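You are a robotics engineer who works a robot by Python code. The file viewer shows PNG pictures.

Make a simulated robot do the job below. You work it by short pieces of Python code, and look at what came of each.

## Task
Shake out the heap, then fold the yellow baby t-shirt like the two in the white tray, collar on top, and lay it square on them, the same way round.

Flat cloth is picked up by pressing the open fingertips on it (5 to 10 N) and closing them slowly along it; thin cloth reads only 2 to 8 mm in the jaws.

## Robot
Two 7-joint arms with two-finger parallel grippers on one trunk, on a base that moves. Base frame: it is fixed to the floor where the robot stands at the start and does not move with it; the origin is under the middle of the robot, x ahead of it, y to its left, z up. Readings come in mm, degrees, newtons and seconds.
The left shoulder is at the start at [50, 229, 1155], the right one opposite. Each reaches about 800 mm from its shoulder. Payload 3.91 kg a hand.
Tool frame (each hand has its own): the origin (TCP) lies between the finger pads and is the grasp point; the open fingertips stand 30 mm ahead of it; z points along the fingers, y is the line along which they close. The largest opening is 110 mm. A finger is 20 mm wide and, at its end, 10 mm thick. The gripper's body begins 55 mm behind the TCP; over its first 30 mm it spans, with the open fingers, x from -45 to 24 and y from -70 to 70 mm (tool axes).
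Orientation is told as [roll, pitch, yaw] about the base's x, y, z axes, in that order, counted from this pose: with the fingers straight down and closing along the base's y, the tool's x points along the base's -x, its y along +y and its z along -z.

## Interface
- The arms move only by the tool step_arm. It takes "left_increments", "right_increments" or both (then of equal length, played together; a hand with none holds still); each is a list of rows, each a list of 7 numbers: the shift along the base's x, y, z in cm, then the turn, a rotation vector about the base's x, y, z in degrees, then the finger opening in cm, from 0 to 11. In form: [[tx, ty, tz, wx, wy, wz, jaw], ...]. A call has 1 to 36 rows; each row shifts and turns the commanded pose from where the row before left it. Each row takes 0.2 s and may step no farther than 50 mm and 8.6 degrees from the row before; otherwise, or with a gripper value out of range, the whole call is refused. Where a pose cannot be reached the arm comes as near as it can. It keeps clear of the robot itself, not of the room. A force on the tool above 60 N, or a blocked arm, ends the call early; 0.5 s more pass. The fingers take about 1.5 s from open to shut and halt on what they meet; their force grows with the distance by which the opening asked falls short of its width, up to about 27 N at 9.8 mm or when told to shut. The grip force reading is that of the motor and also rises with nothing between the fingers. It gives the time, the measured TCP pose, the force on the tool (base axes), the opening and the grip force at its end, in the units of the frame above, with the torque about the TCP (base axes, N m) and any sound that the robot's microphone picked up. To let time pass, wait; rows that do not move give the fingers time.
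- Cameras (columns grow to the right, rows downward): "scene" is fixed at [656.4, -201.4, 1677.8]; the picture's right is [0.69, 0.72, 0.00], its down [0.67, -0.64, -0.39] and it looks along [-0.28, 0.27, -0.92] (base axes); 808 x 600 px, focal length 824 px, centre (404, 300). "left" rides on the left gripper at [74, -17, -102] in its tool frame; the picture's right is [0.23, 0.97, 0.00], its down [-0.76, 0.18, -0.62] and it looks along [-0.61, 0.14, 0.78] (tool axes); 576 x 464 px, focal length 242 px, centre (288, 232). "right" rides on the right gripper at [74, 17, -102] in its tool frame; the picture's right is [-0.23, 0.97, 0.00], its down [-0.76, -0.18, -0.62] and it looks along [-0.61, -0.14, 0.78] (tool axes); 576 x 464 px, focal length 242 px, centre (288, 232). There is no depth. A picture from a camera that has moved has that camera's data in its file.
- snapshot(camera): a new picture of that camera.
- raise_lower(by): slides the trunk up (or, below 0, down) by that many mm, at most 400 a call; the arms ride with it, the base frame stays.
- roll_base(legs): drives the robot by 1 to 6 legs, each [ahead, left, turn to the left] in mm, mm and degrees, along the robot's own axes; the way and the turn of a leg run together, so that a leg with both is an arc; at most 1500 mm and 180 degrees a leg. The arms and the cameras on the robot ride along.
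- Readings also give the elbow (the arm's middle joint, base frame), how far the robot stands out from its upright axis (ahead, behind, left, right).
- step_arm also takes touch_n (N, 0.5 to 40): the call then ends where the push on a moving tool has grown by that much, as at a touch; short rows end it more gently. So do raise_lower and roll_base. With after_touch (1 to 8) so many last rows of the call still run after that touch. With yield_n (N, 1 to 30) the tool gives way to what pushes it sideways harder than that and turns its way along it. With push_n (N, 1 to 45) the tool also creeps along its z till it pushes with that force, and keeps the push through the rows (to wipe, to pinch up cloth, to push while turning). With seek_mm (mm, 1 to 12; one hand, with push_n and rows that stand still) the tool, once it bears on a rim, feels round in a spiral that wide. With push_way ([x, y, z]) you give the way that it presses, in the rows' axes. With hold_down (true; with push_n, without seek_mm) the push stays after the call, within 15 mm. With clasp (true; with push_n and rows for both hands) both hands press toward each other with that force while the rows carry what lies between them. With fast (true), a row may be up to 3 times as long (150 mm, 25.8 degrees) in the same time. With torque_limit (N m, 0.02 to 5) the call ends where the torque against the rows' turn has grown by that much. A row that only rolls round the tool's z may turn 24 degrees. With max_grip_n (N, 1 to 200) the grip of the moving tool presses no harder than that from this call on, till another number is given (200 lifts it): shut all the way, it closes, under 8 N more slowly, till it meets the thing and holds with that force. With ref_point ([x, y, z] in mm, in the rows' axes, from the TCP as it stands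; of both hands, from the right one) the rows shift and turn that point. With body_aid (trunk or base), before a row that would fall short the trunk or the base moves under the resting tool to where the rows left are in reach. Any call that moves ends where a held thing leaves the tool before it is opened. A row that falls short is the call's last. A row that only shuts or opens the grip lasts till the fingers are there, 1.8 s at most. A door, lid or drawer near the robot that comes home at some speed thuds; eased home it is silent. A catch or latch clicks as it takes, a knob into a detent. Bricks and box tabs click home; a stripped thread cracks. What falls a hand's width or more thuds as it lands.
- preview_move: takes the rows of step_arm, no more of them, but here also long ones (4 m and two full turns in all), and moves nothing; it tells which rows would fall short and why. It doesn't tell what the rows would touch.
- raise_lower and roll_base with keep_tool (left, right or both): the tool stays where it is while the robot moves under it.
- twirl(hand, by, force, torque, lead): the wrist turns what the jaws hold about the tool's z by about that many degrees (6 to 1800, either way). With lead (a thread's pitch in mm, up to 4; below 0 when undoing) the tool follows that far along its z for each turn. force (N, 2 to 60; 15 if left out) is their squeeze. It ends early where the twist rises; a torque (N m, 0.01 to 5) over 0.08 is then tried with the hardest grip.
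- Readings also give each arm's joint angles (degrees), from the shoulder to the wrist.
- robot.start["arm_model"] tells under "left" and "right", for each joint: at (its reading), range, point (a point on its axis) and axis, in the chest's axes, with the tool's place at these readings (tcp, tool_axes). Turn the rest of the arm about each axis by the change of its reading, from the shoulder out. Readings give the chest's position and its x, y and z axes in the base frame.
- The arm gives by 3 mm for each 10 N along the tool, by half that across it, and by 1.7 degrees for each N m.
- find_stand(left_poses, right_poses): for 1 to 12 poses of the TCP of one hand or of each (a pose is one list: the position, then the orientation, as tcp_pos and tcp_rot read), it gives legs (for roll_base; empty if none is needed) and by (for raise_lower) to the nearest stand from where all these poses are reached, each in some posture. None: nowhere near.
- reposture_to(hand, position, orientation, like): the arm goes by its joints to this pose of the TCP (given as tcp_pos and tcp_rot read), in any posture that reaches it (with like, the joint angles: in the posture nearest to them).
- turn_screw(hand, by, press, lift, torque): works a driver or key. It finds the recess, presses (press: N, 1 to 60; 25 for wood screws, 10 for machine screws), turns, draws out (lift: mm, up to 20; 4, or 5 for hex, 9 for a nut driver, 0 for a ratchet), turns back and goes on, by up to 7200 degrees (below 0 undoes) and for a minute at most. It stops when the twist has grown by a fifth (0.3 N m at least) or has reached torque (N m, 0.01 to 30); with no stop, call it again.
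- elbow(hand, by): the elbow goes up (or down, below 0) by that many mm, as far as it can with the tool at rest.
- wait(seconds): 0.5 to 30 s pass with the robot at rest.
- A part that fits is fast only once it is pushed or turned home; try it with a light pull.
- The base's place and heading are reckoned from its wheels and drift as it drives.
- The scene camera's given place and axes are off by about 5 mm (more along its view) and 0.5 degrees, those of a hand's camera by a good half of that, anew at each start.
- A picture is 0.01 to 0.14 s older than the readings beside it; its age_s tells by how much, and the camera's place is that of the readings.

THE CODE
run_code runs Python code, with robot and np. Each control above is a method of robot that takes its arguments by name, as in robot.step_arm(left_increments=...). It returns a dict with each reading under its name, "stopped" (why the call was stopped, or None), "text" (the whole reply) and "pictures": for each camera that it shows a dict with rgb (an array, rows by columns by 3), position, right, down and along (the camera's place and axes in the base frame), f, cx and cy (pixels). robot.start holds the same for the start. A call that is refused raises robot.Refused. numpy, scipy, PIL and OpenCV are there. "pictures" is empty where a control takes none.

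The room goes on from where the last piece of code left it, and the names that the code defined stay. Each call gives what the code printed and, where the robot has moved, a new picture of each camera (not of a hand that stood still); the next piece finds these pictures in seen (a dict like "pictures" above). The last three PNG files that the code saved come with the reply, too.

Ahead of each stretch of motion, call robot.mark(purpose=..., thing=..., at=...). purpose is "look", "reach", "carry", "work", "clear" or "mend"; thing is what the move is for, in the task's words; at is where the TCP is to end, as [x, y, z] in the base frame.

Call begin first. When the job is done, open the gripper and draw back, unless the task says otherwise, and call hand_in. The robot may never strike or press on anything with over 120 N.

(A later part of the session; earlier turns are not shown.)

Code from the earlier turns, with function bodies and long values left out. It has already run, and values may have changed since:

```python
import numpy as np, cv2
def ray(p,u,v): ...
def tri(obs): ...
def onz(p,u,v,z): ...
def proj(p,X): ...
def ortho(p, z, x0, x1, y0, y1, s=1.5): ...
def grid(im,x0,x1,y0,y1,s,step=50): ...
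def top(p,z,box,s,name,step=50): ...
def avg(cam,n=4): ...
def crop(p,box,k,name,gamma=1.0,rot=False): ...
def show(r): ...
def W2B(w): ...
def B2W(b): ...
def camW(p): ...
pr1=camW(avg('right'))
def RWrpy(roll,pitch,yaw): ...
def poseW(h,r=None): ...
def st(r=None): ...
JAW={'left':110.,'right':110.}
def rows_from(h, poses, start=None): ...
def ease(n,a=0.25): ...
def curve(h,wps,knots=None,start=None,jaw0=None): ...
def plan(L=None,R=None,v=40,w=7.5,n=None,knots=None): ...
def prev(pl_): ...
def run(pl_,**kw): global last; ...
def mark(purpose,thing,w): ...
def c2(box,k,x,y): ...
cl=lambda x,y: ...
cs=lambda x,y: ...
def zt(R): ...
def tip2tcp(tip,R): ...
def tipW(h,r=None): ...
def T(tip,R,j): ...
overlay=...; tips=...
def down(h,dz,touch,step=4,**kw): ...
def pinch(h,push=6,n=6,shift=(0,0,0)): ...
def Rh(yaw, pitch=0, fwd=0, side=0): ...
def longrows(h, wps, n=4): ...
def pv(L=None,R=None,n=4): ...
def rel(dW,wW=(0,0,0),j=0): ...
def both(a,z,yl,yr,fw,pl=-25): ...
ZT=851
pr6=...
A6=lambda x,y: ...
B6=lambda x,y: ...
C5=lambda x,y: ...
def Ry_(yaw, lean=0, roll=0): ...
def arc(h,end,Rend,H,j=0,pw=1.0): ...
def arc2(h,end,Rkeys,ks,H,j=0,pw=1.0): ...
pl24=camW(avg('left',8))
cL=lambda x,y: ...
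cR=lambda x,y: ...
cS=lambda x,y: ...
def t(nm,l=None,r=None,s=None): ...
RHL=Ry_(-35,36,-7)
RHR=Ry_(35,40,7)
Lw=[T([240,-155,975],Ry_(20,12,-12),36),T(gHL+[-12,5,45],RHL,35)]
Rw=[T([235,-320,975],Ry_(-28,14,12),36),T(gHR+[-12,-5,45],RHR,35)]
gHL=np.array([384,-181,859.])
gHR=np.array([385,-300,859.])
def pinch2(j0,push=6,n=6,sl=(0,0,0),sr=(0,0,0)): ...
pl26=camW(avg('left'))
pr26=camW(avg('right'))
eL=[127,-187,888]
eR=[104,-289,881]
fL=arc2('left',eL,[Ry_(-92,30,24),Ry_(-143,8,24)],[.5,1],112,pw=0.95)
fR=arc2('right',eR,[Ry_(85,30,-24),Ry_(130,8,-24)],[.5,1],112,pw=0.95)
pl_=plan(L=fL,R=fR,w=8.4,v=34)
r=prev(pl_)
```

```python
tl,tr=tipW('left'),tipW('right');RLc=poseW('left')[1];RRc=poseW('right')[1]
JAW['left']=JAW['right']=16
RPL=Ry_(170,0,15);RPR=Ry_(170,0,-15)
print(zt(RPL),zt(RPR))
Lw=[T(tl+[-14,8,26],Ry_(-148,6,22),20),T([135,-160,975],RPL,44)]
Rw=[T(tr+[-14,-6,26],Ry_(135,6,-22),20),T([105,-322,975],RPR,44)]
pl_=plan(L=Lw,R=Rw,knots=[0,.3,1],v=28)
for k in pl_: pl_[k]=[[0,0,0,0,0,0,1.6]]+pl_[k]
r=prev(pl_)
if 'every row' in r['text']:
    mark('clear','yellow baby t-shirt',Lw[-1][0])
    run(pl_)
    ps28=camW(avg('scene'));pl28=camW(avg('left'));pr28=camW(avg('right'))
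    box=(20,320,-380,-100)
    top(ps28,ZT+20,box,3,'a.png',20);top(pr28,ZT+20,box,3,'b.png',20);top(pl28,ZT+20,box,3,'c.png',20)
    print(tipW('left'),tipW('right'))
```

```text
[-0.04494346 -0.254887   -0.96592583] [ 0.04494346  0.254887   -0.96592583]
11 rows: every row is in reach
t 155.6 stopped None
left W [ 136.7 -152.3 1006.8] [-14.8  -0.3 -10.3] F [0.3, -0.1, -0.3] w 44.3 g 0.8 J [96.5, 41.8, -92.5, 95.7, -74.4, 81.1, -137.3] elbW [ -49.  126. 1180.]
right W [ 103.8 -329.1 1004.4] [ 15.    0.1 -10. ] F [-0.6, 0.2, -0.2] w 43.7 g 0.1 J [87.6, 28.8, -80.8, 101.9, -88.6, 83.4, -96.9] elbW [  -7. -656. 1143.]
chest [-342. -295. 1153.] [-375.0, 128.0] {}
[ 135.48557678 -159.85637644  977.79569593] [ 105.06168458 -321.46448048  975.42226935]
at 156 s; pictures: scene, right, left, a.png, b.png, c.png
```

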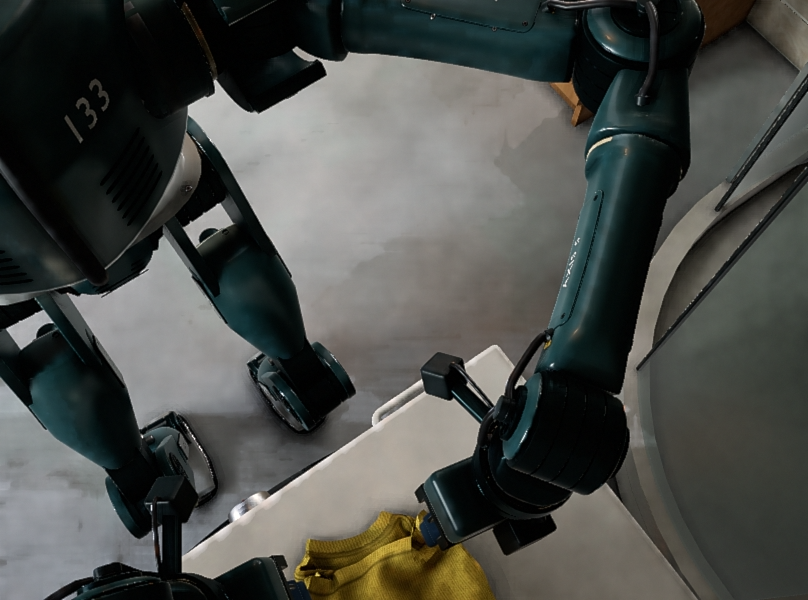

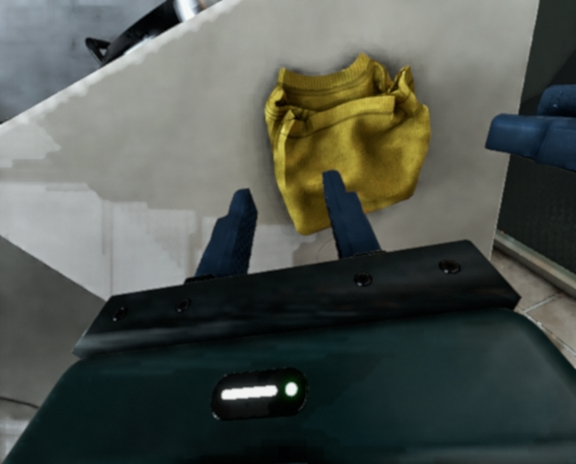

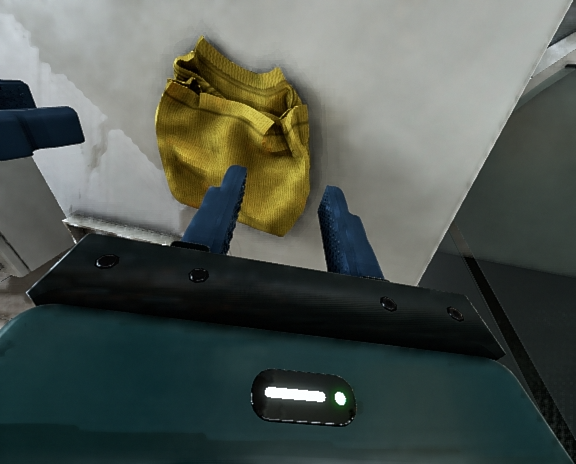

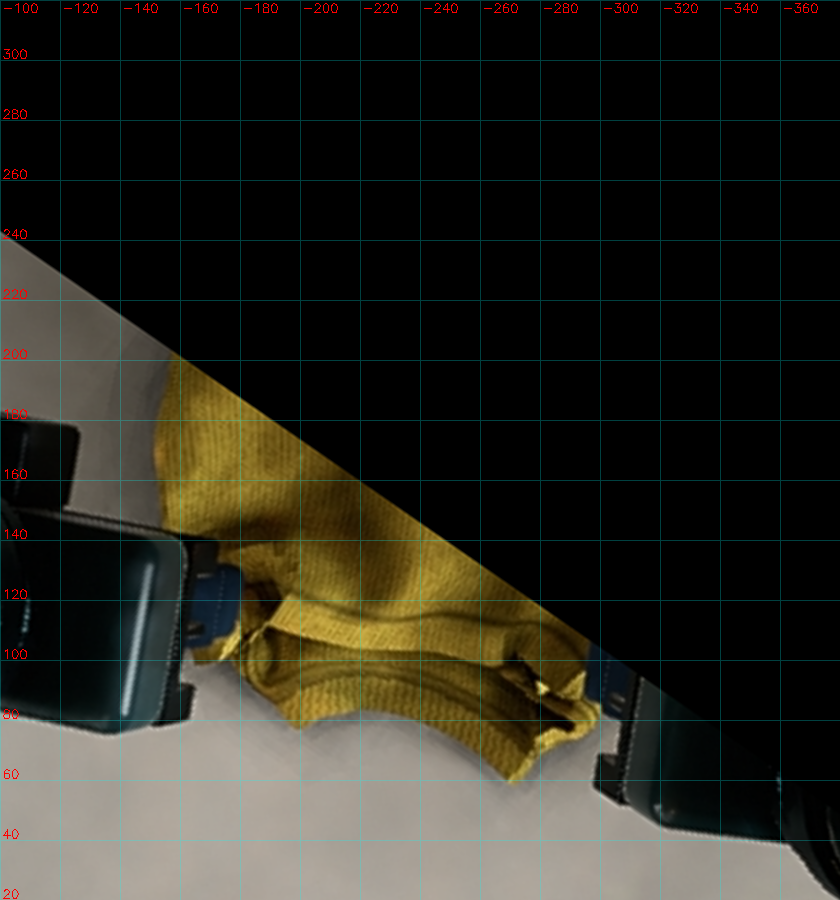

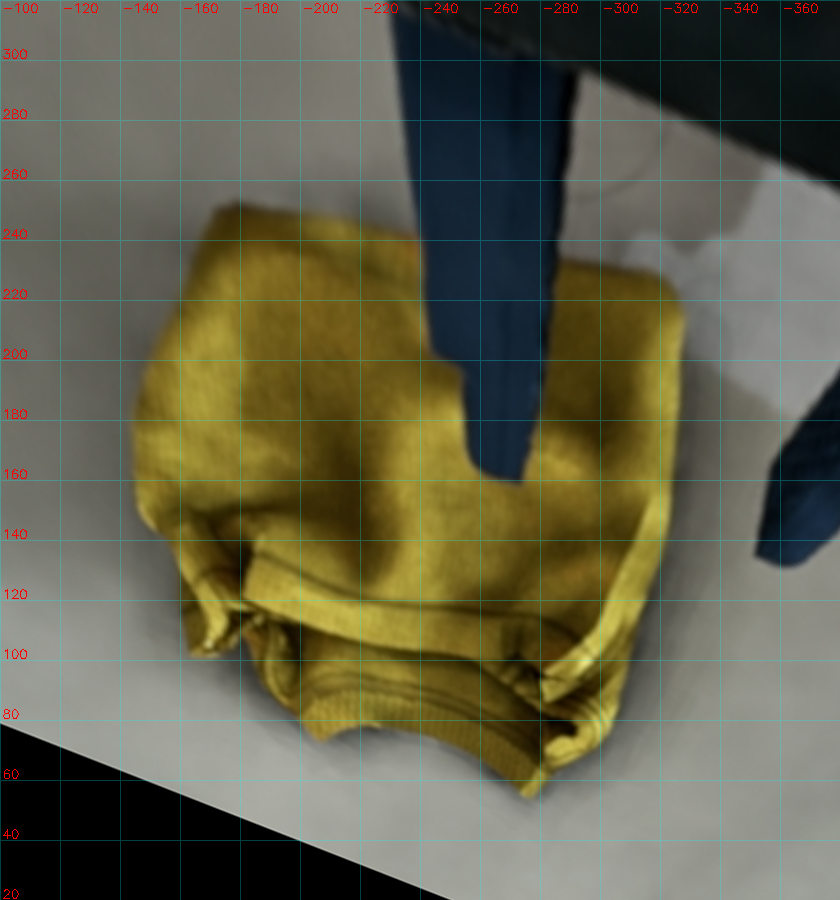

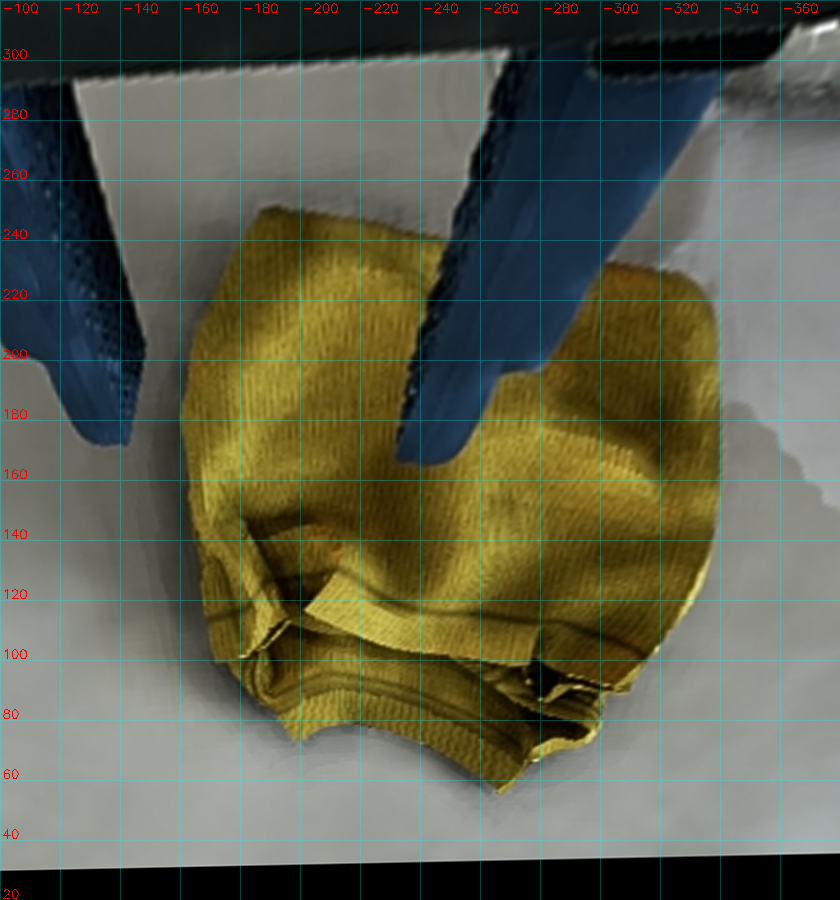

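```python
pl28=camW(avg('left',8));pr28=camW(avg('right',8))
crop(pl28,(145,25,325,245),5,'a.png',0.65,rot=True);crop(pr28,(255,40,445,245),5,'b.png',0.65,rot=True);crop(ps28,(285,495,505,600),6,'c.png',0.65)
```

```text
at 156 s; pictures: a.png, b.png, c.png
```

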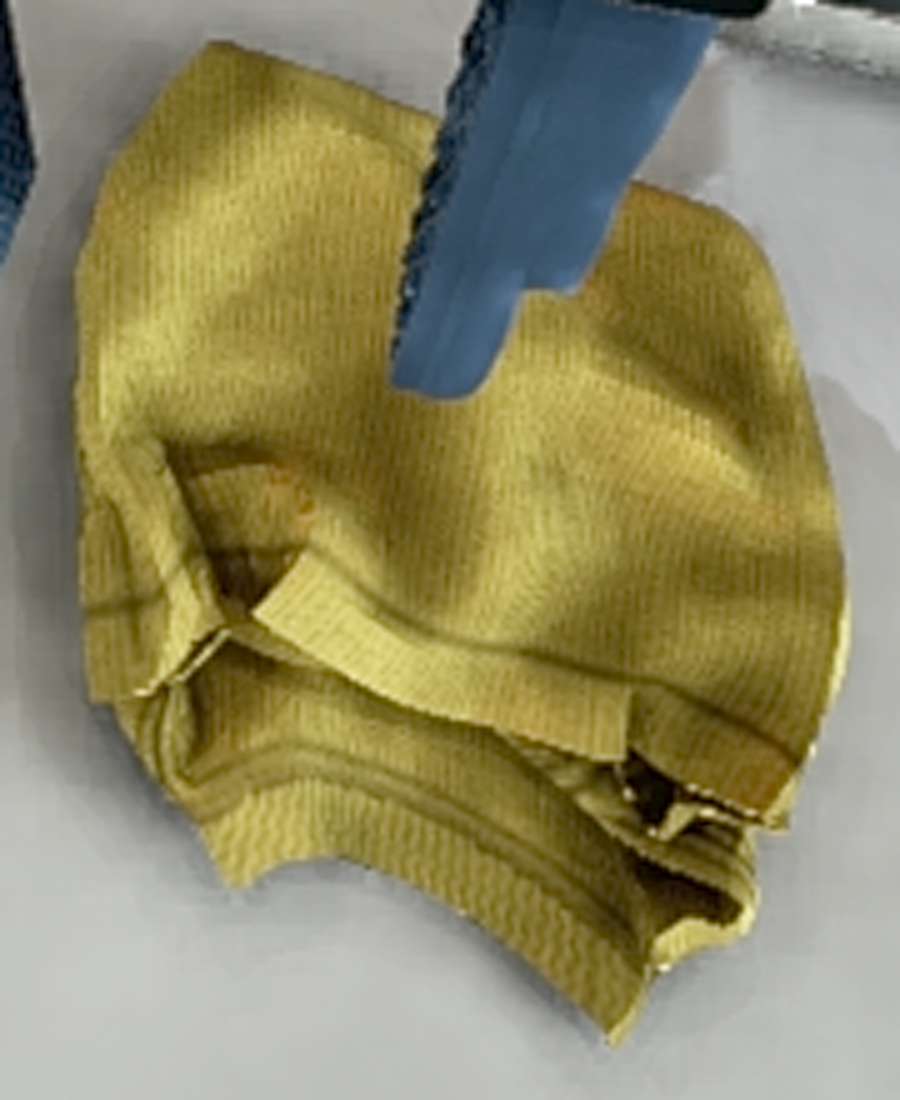

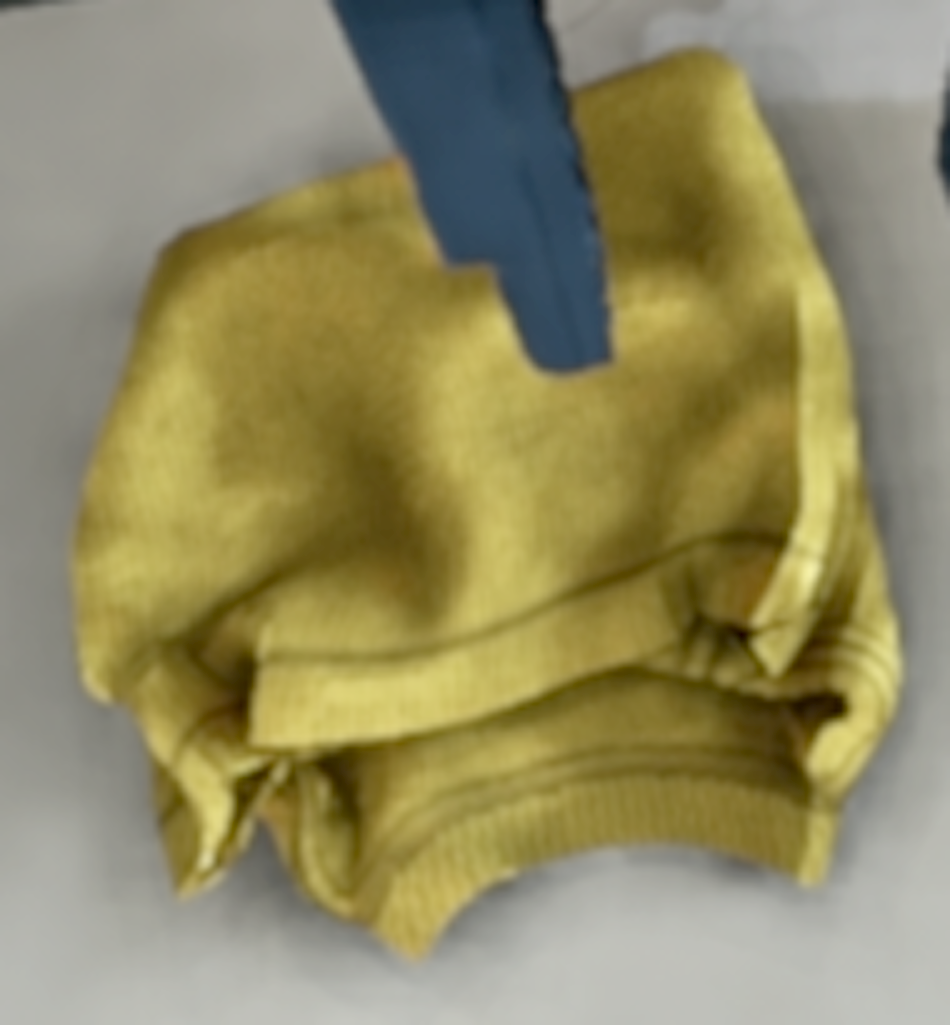

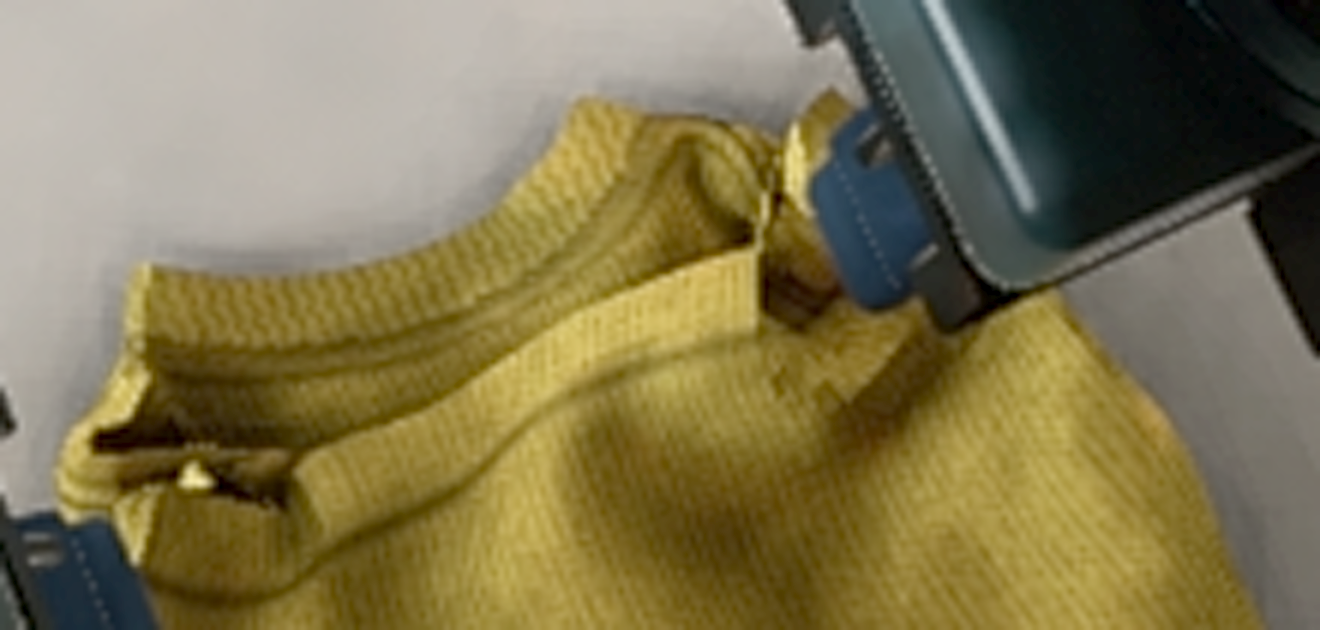

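```python
cL=lambda x,y:(325-(x+.5)/5-.5,245-(y+.5)/5-.5);cR=lambda x,y:(445-(x+.5)/5-.5,245-(y+.5)/5-.5);cS=lambda x,y:c2((285,495),6,x,y)
def t(nm,l=None,r=None,s=None):
    o=[]
    if l:o.append((pl28,*cL(*l)))
    if r:o.append((pr28,*cR(*r)))
    if s:o.append((ps28,*cS(*s)))
    X,e=tri(o);print(nm,X.round(1),e)
t('hem kink L',l=(253,613),r=(252,742),s=(757,245))
t('hem line L',l=(308,552),r=(260,657),s=(760,335))
t('hem corner L',l=(92,698),r=(182,897),s=(833,90))
t('hem corner R',l=(785,830),r=(775,672))
t('hem R top',l=(762,818),r=(752,625),s=(145,565))
t('fold L',l=(215,42),r=(175,240))
t('fold R',l=(745,230),r=(715,50))
t('bulge L',l=(78,290),r=(77,540),s=(1165,420))
t('collar L',l=(235,887),r=(418,960),s=(580,100))
t('collar R',l=(615,1047),r=(815,885),s=(140,265))
t('sh R',l=(755,915),r=(900,680),s=(60,470))
# drying rack feet and dryer
print('rack',onz(pr1,77,47,20).round(),onz(pr1,0,48,20).round(),onz(pr6,468,188,20).round(),onz(pr6,545,98,20).round(),onz(pl24,143,172,20).round(),onz(pl24,110,212,20).round())
print('dryer',onz(pr1,196,84,0).round())
print('handle',B2W([349,-402,488]).round())
crop(ps28,(100,300,380,560),4,'a.png',0.6)
for z in (430,480): print('knee',z,[onz(ps28,*q,z).round().tolist() for q in [(107,490),(130,537),(186,490),(165,425),(278,405),(305,432),(354,392),(332,348)]])
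```

```text
hem kink L [ 113.1 -193.   892.3] [2.1, 1.0, 2.8]
hem line L [ 123.8 -200.7  898.6] [3.0, 0.7, 3.2]
hem corner L [  99.3 -168.5  878.8] [2.2, 0.8, 2.8]
hem corner R [  83.4 -287.4  897.9] [3.3, 3.3]
hem R top [  92.9 -289.2  889.5] [4.1, 5.1, 7.2]
fold L [ 238.6 -184.8  884.7] [0.6, 0.6]
fold R [ 216.7 -324.5  880.4] [0.6, 0.6]
bulge L [ 170.3 -156.8  887.5] [2.3, 1.8, 3.2]
collar L [  75.  -200.6  861.1] [1.8, 0.8, 2.4]
collar R [  55.9 -272.3  859.9] [1.3, 0.9, 2.1]
sh R [  76.4 -300.   867.5] [1.3, 2.0, 2.9]
rack [ -211. -1318.    20.] [ -280. -1632.    20.] [ -547. -1082.    20.] [ -221. -1345.    20.] [ -515. -1053.    20.] [ -854. -1398.    20.]
dryer [  22. -904.    0.]
handle [ -86. -494.  488.]
knee 430 [[-242.0, -492.0, 430.0], [-161.0, -495.0, 430.0], [-175.0, -395.0, 430.0], [-280.0, -373.0, 430.0], [-208.0, -213.0, 430.0], [-148.0, -202.0, 430.0], [-158.0, -105.0, 430.0], [-239.0, -93.0, 430.0]]
knee 480 [[-225.0, -482.0, 480.0], [-148.0, -485.0, 480.0], [-160.0, -389.0, 480.0], [-262.0, -368.0, 480.0], [-192.0, -215.0, 480.0], [-134.0, -203.0, 480.0], [-144.0, -110.0, 480.0], [-222.0, -100.0, 480.0]]
at 156 s; pictures: a.png
```

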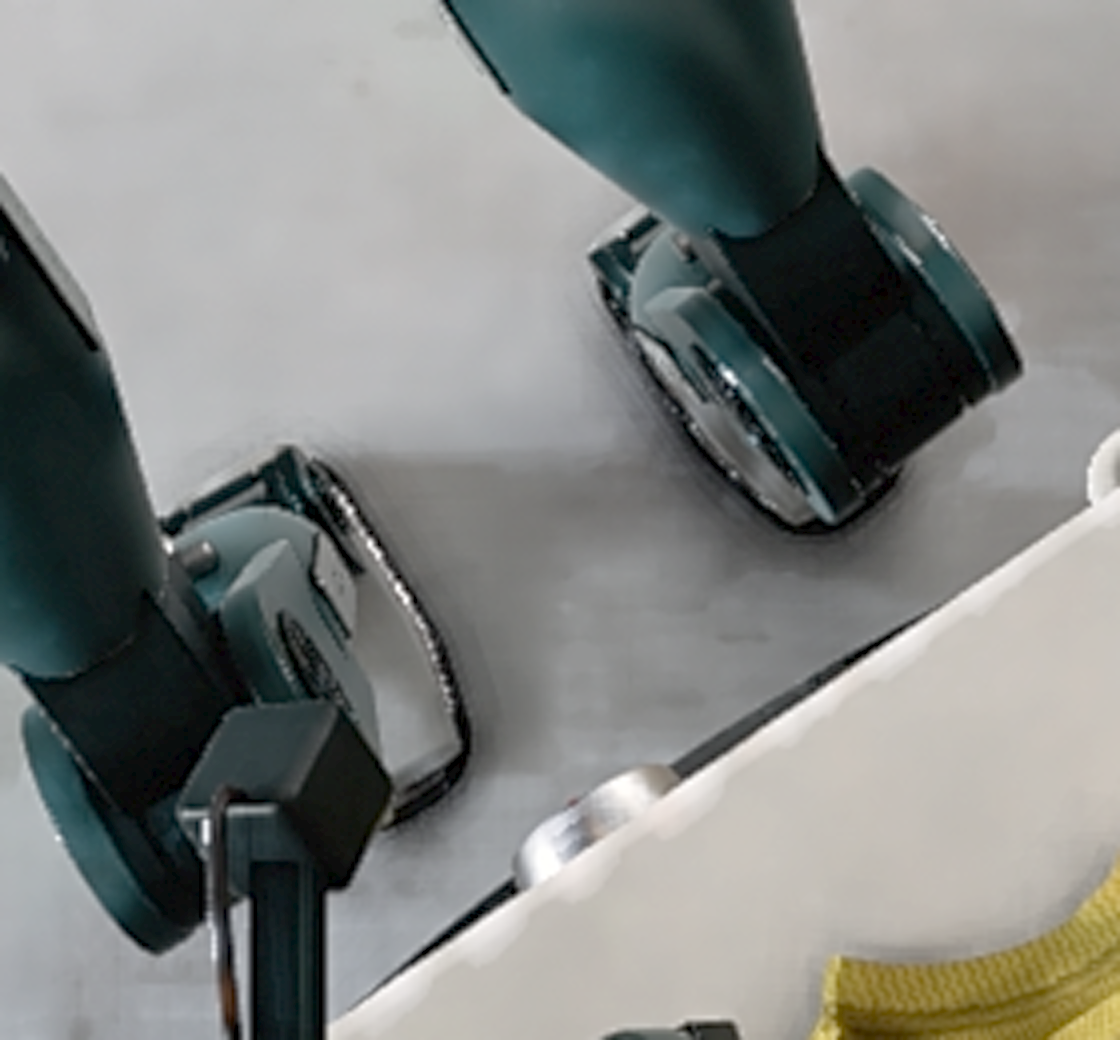

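```python
RPL=Ry_(170,12,22);RPR=Ry_(170,12,-22)
gPL=np.array([131,-177,861.]);gPR=np.array([112,-294,861.])
D=np.array([48,-160,0.])
def flipway(D,le=40,ro=30,ae=470):
    L=[T(gPL+[0,12,45],RPL,38),T(gPL,RPL,38),T(gPL+[0,-10,-3],RPL,0),T([165,-192,940],Ry_(220,32,25),0),T([235,-197,1040],Ry_(270,55,15),0),
       T(np.array([335,-408,1040])-D,Ry_(280,55,25),0),T(np.array([420,-408,985])-D,Ry_(320,52,0),0),T(np.array([ae,-408,912])-D,Ry_(0,le,-ro),0)]
    R=[T(gPR+[0,-12,45],RPR,38),T(gPR,RPR,38),T(gPR+[0,10,-3],RPR,0),T([152,-291,940],Ry_(128,32,-25),0),T([235,-299,1040],Ry_(90,55,-15),0),
       T(np.array([335,-510,1040])-D,Ry_(80,55,-25),0),T(np.array([420,-510,985])-D,Ry_(40,52,0),0),T(np.array([ae,-510,912])-D,Ry_(0,le,ro),0)]
    return L,R
for le in(36,40,44,48):
    L,R=flipway(D,le);print(le,pv(L,R))
for w in L: print(zt(w[1]).round(2))
```

```text
36 every row is in reach
40 every row is in reach
44 every row is in reach
48 every row is in reach
[-0.27 -0.32 -0.91]
[-0.27 -0.32 -0.91]
[-0.27 -0.32 -0.91]
[-0.18 -0.62 -0.77]
[ 0.15 -0.82 -0.55]
[ 0.38 -0.76 -0.52]
[ 0.6  -0.51 -0.62]
[ 0.74 -0.33 -0.58]
at 156 s; pictures: scene
```

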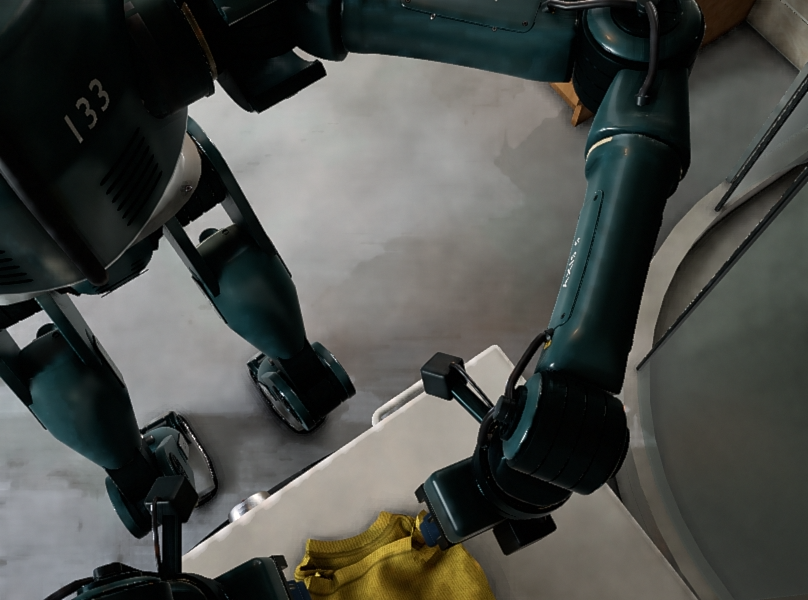

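```python
gPL=np.array([131,-176,861.]);gPR=np.array([112,-295,861.])
mark('reach','folded yellow baby t-shirt',tip2tcp(gPL,RPL))
run(plan(L=[T(gPL+[2,10,55],RPL,40),T(gPL+[0,2,13],RPL,40)],R=[T(gPR+[-1,-10,55],RPR,40),T(gPR+[0,-2,13],RPR,40)],v=22))
down('left',18,3,3)
down('right',18,3,3)
print(tipW('left'),tipW('right'))
pl29=camW(avg('left'));pr29=camW(avg('right'))
crop(pl29,(60,30,400,290),3.5,'a.png',0.55,rot=True);crop(pr29,(180,30,520,290),3.5,'b.png',0.6,rot=True)
```

```text
t 157.5 stopped None
left W [ 140.4 -166.7  897.6] [-22.4  11.3 -14.3] F [0.6, 0.3, 0.1] w 40.5 g 0.2 J [83.2, 34.8, -95.1, 80.3, -68.8, 78.4, -150.8] elbW [ -30.   93. 1122.]
right W [ 118.5 -310.   901.2] [22.3 11.2 -5.8] F [-0.1, 0.1, -0.5] w 40.7 g 0.0 J [73.6, 25.5, -82.0, 88.2, -85.8, 74.0, -113.0] elbW [ -13. -639. 1076.]
chest [-342. -295. 1156.] [-375.0, 128.0] {}
t 159.0 stopped stopped in row 5 (left hand): the force on the tool changed by as much as was asked; the commanded pose now lies on the row's line, as far along as the tool got
left W [ 138.6 -163.5  889.9] [-22.4  11.3 -14.2] F [0.0, -0.9, -0.2] w 40.5 g 0.0 J [82.5, 34.9, -95.2, 80.1, -69.2, 77.9, -151.2] elbW [ -27.   96. 1122.]
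right W [ 118.3 -309.8  901.4] [22.3 11.2 -5.8] F [0.5, 0.6, 0.2] w 40.7 g 0.1 J [73.6, 25.5, -82.0, 88.2, -85.8, 74.0, -113.0] elbW [ -13. -640. 1076.]
chest [-342. -295. 1156.] [-375.0, 128.0] {}
t 160.5 stopped stopped in row 5 (right hand): the force on the tool changed by as much as was asked; the commanded pose now lies on the row's line, as far along as the tool got
left W [ 138.6 -163.4  889.9] [-22.4  11.3 -14.2] F [0.2, -0.5, -0.2] w 40.4 g 0.1 J [82.5, 34.9, -95.2, 80.1, -69.2, 77.9, -151.2] elbW [ -27.   96. 1122.]
right W [ 119.  -309.5  890.5] [22.3 11.2 -5.6] F [0.1, -0.7, 1.0] w 40.7 g 0.6 J [72.7, 25.2, -82.4, 87.5, -86.5, 73.2, -113.6] elbW [ -14. -637. 1074.]
chest [-342. -295. 1156.] [-375.0, 128.0] {}
[ 130.49970415 -173.1841807   862.70129821] [ 114.7263192  -297.64226091  863.27232271]
at 161 s; pictures: scene, right, left, a.png, b.png
```

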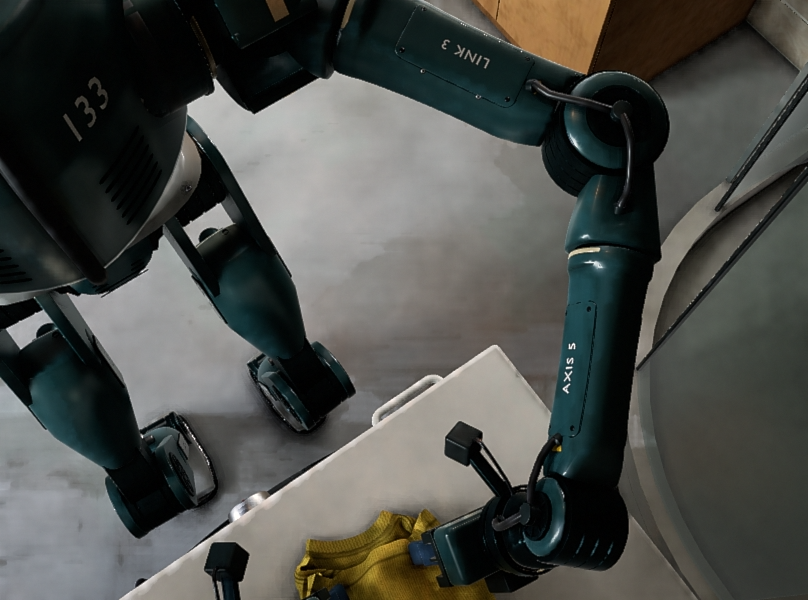

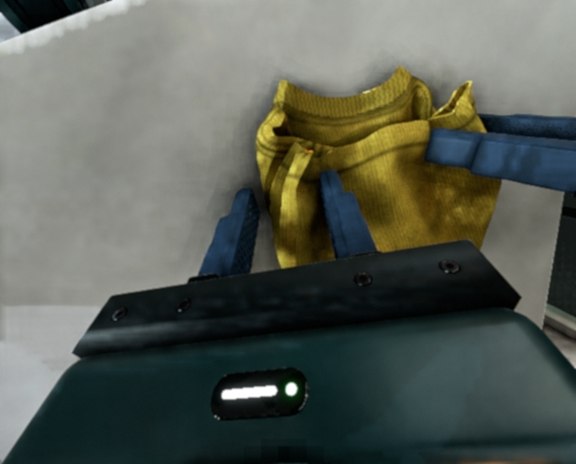

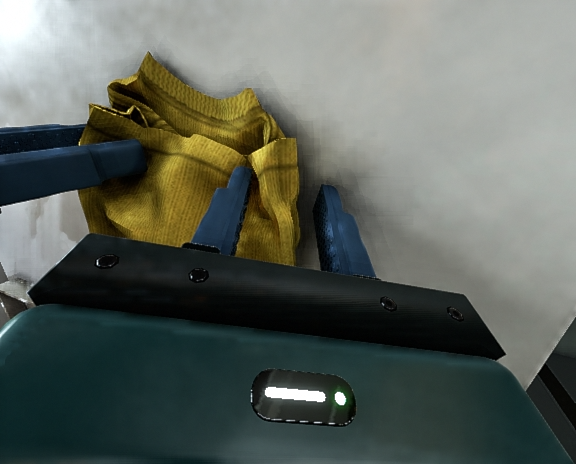

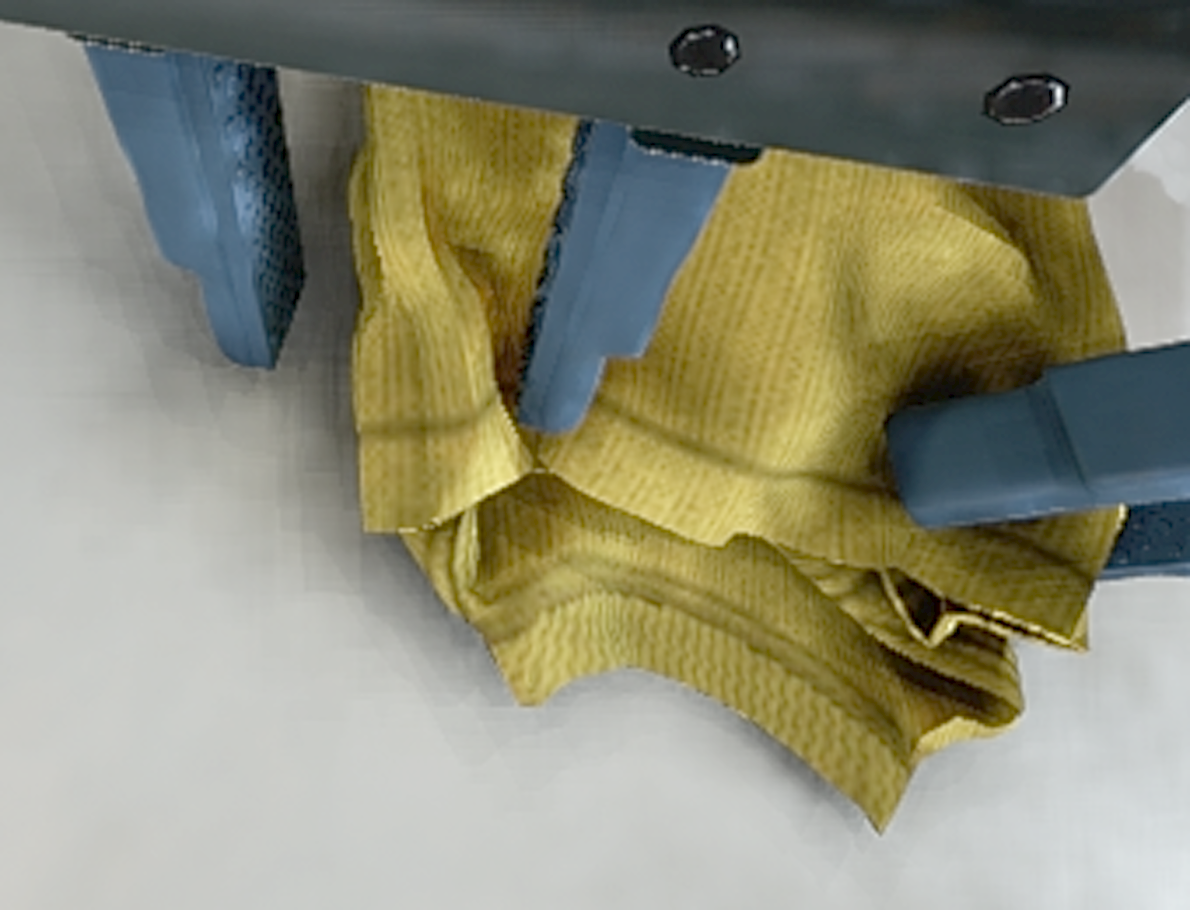

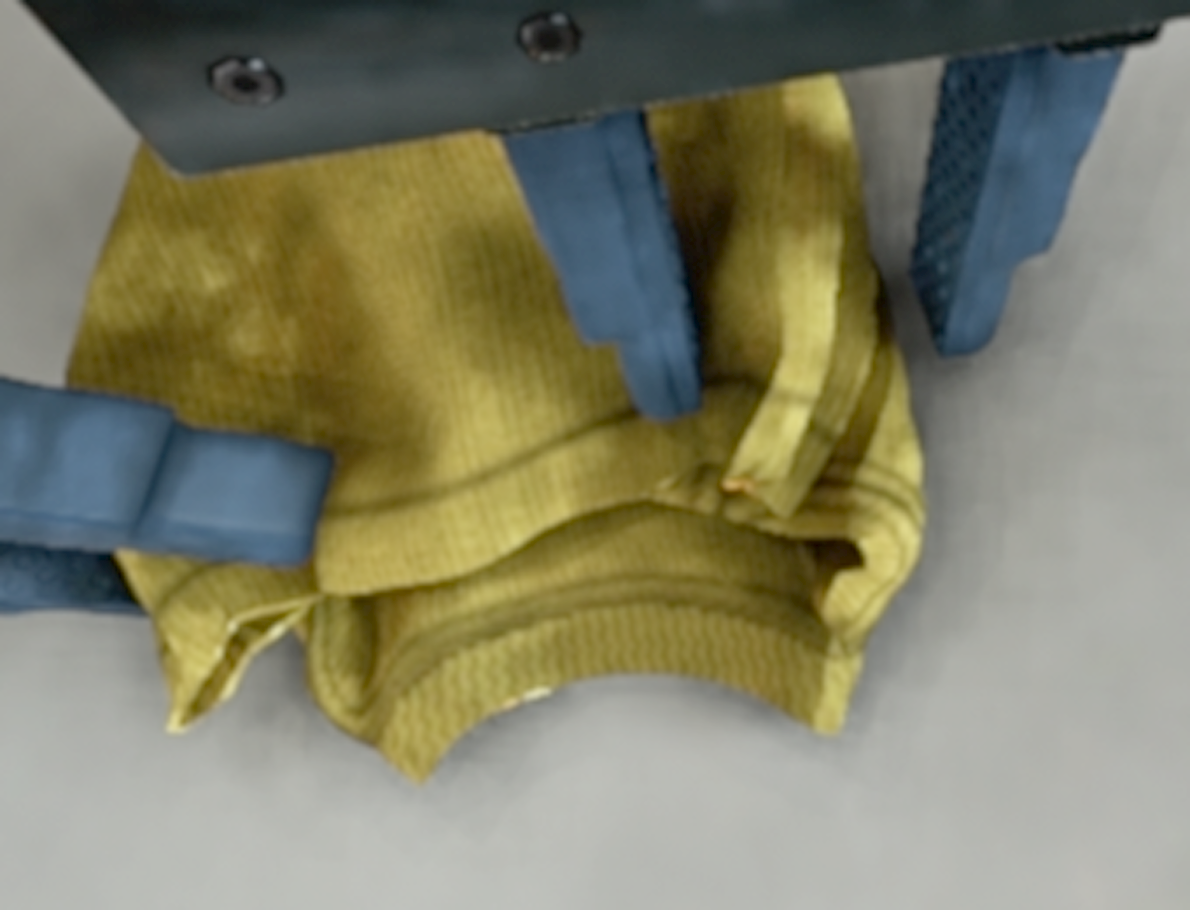

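```python
st()
from PIL import Image
for c in ['scene','left','right']:
    p=avg(c,3)
    Image.fromarray(np.clip(p['rgb'],0,255).astype(np.uint8)).save(f'now_{c}.png')
```

```text
t 160.5 stopped stopped in row 5 (right hand): the force on the tool changed by as much as was asked; the commanded pose now lies on the row's line, as far along as the tool got
left W [ 138.6 -163.4  889.9] [-22.4  11.3 -14.2] F [0.2, -0.5, -0.2] w 40.4 g 0.1 J [82.5, 34.9, -95.2, 80.1, -69.2, 77.9, -151.2] elbW [ -27.   96. 1122.]
right W [ 119.  -309.5  890.5] [22.3 11.2 -5.6] F [0.1, -0.7, 1.0] w 40.7 g 0.6 J [72.7, 25.2, -82.4, 87.5, -86.5, 73.2, -113.6] elbW [ -14. -637. 1074.]
chest [-342. -295. 1156.] [-375.0, 128.0] {}
at 161 s; pictures: now_scene.png, now_left.png, now_right.png
```

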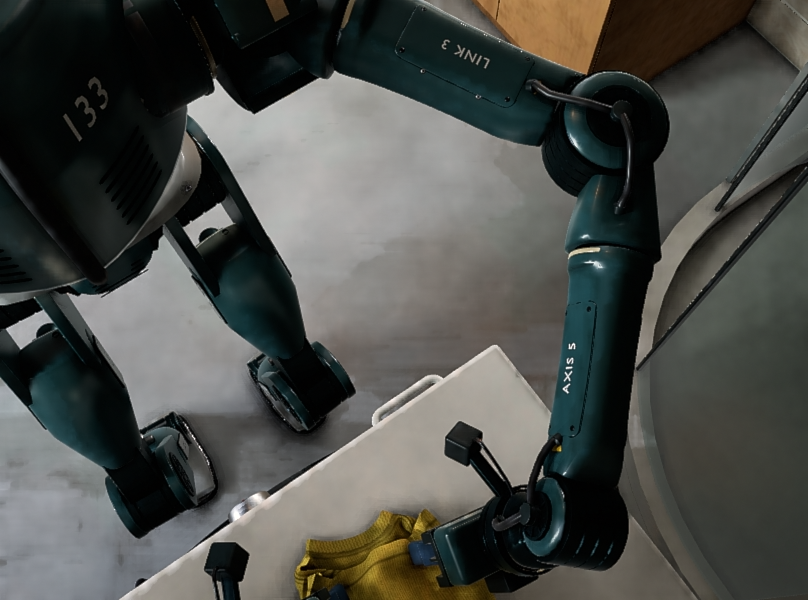

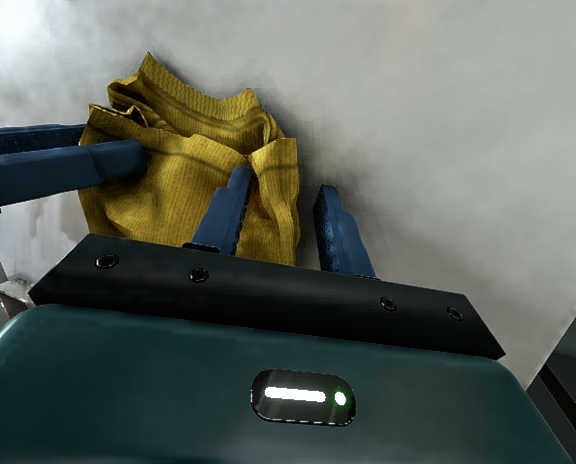

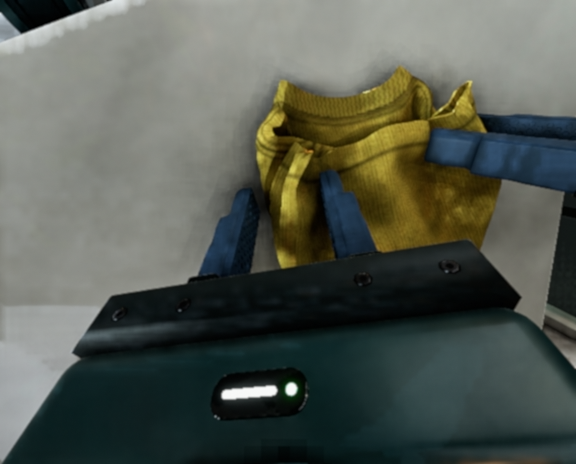

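```python
mark('work','yellow baby t-shirt',[128,-237,886])
n=6
Lr=[rel([-1.8/n,-10/n,-5/n],j=40*(1-(i+1)/n)) for i in range(n)]+[rel([0,0,0],j=0)]*2
Rr=[rel([1.8/n,10/n,-5/n],j=40*(1-(i+1)/n)) for i in range(n)]+[rel([0,0,0],j=0)]*2
r=run({'left_increments':Lr,'right_increments':Rr})
print(tipW('left'),tipW('right'))
```

```text
t 162.2 stopped None
left W [ 135.6 -174.1  888.2] [-22.5  11.  -14.2] F [0.2, -0.1, 4.0] w 4.8 g 23.7 J [82.0, 34.1, -95.2, 80.7, -69.6, 76.9, -150.1] elbW [ -26.   89. 1116.]
right W [ 119.2 -300.   887.6] [22.5 11.3 -5.5] F [-0.2, 0.2, 1.8] w 6.9 g 21.4 J [72.5, 23.6, -82.6, 86.1, -86.8, 72.8, -113.5] elbW [ -12. -628. 1069.]
chest [-343. -295. 1156.] [-375.0, 128.0] {}
[ 127.66628601 -183.96223332  860.9928421 ] [ 114.89963236 -288.09808763  860.42090563]
at 162 s; pictures: scene, right, left
```

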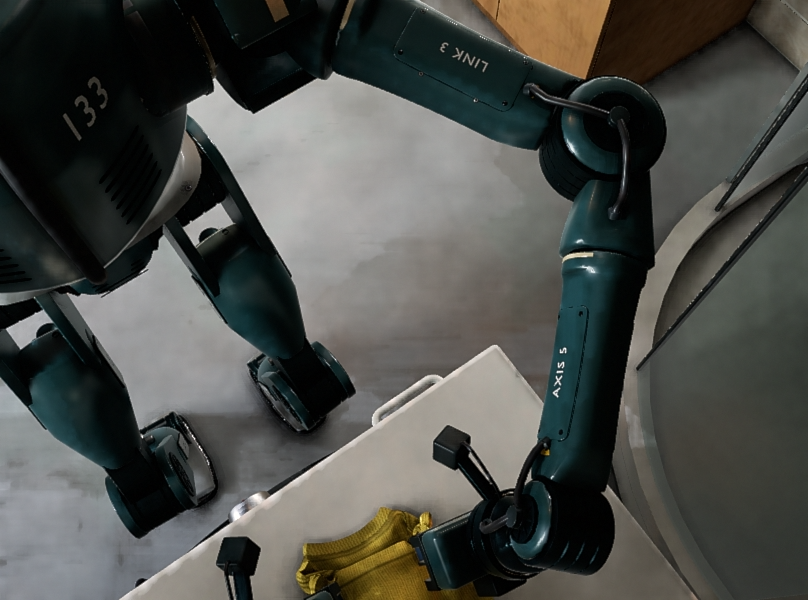

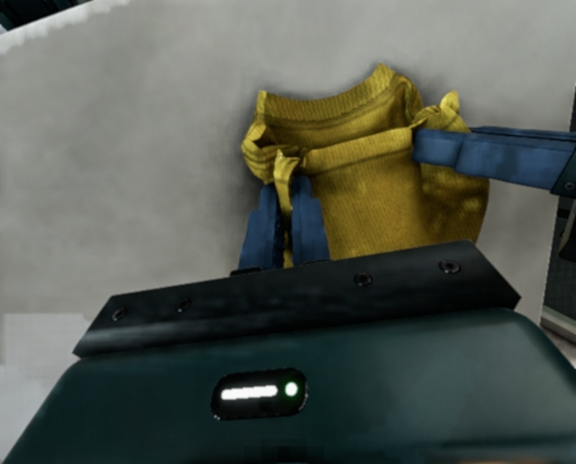

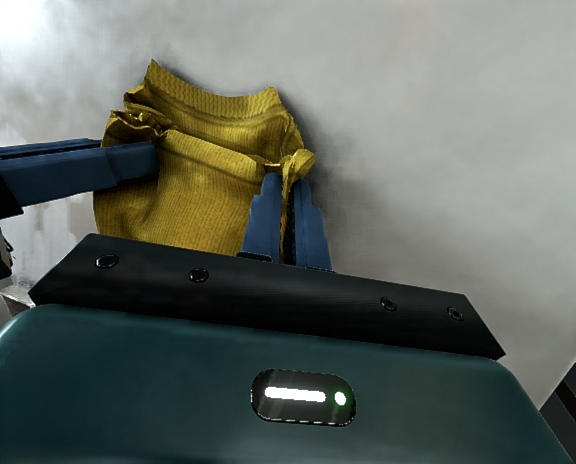

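```python
pl=avg('left',5);pr=avg('right',5);ps=avg('scene',5)
crop(pl,(80,40,360,280),4,'a.png',0.7)
crop(pr,(215,45,505,280),4,'b.png',0.7)
crop(ps,(280,485,500,600),5,'c.png',0.7)
```

```text
at 162 s; pictures: a.png, b.png, c.png
```

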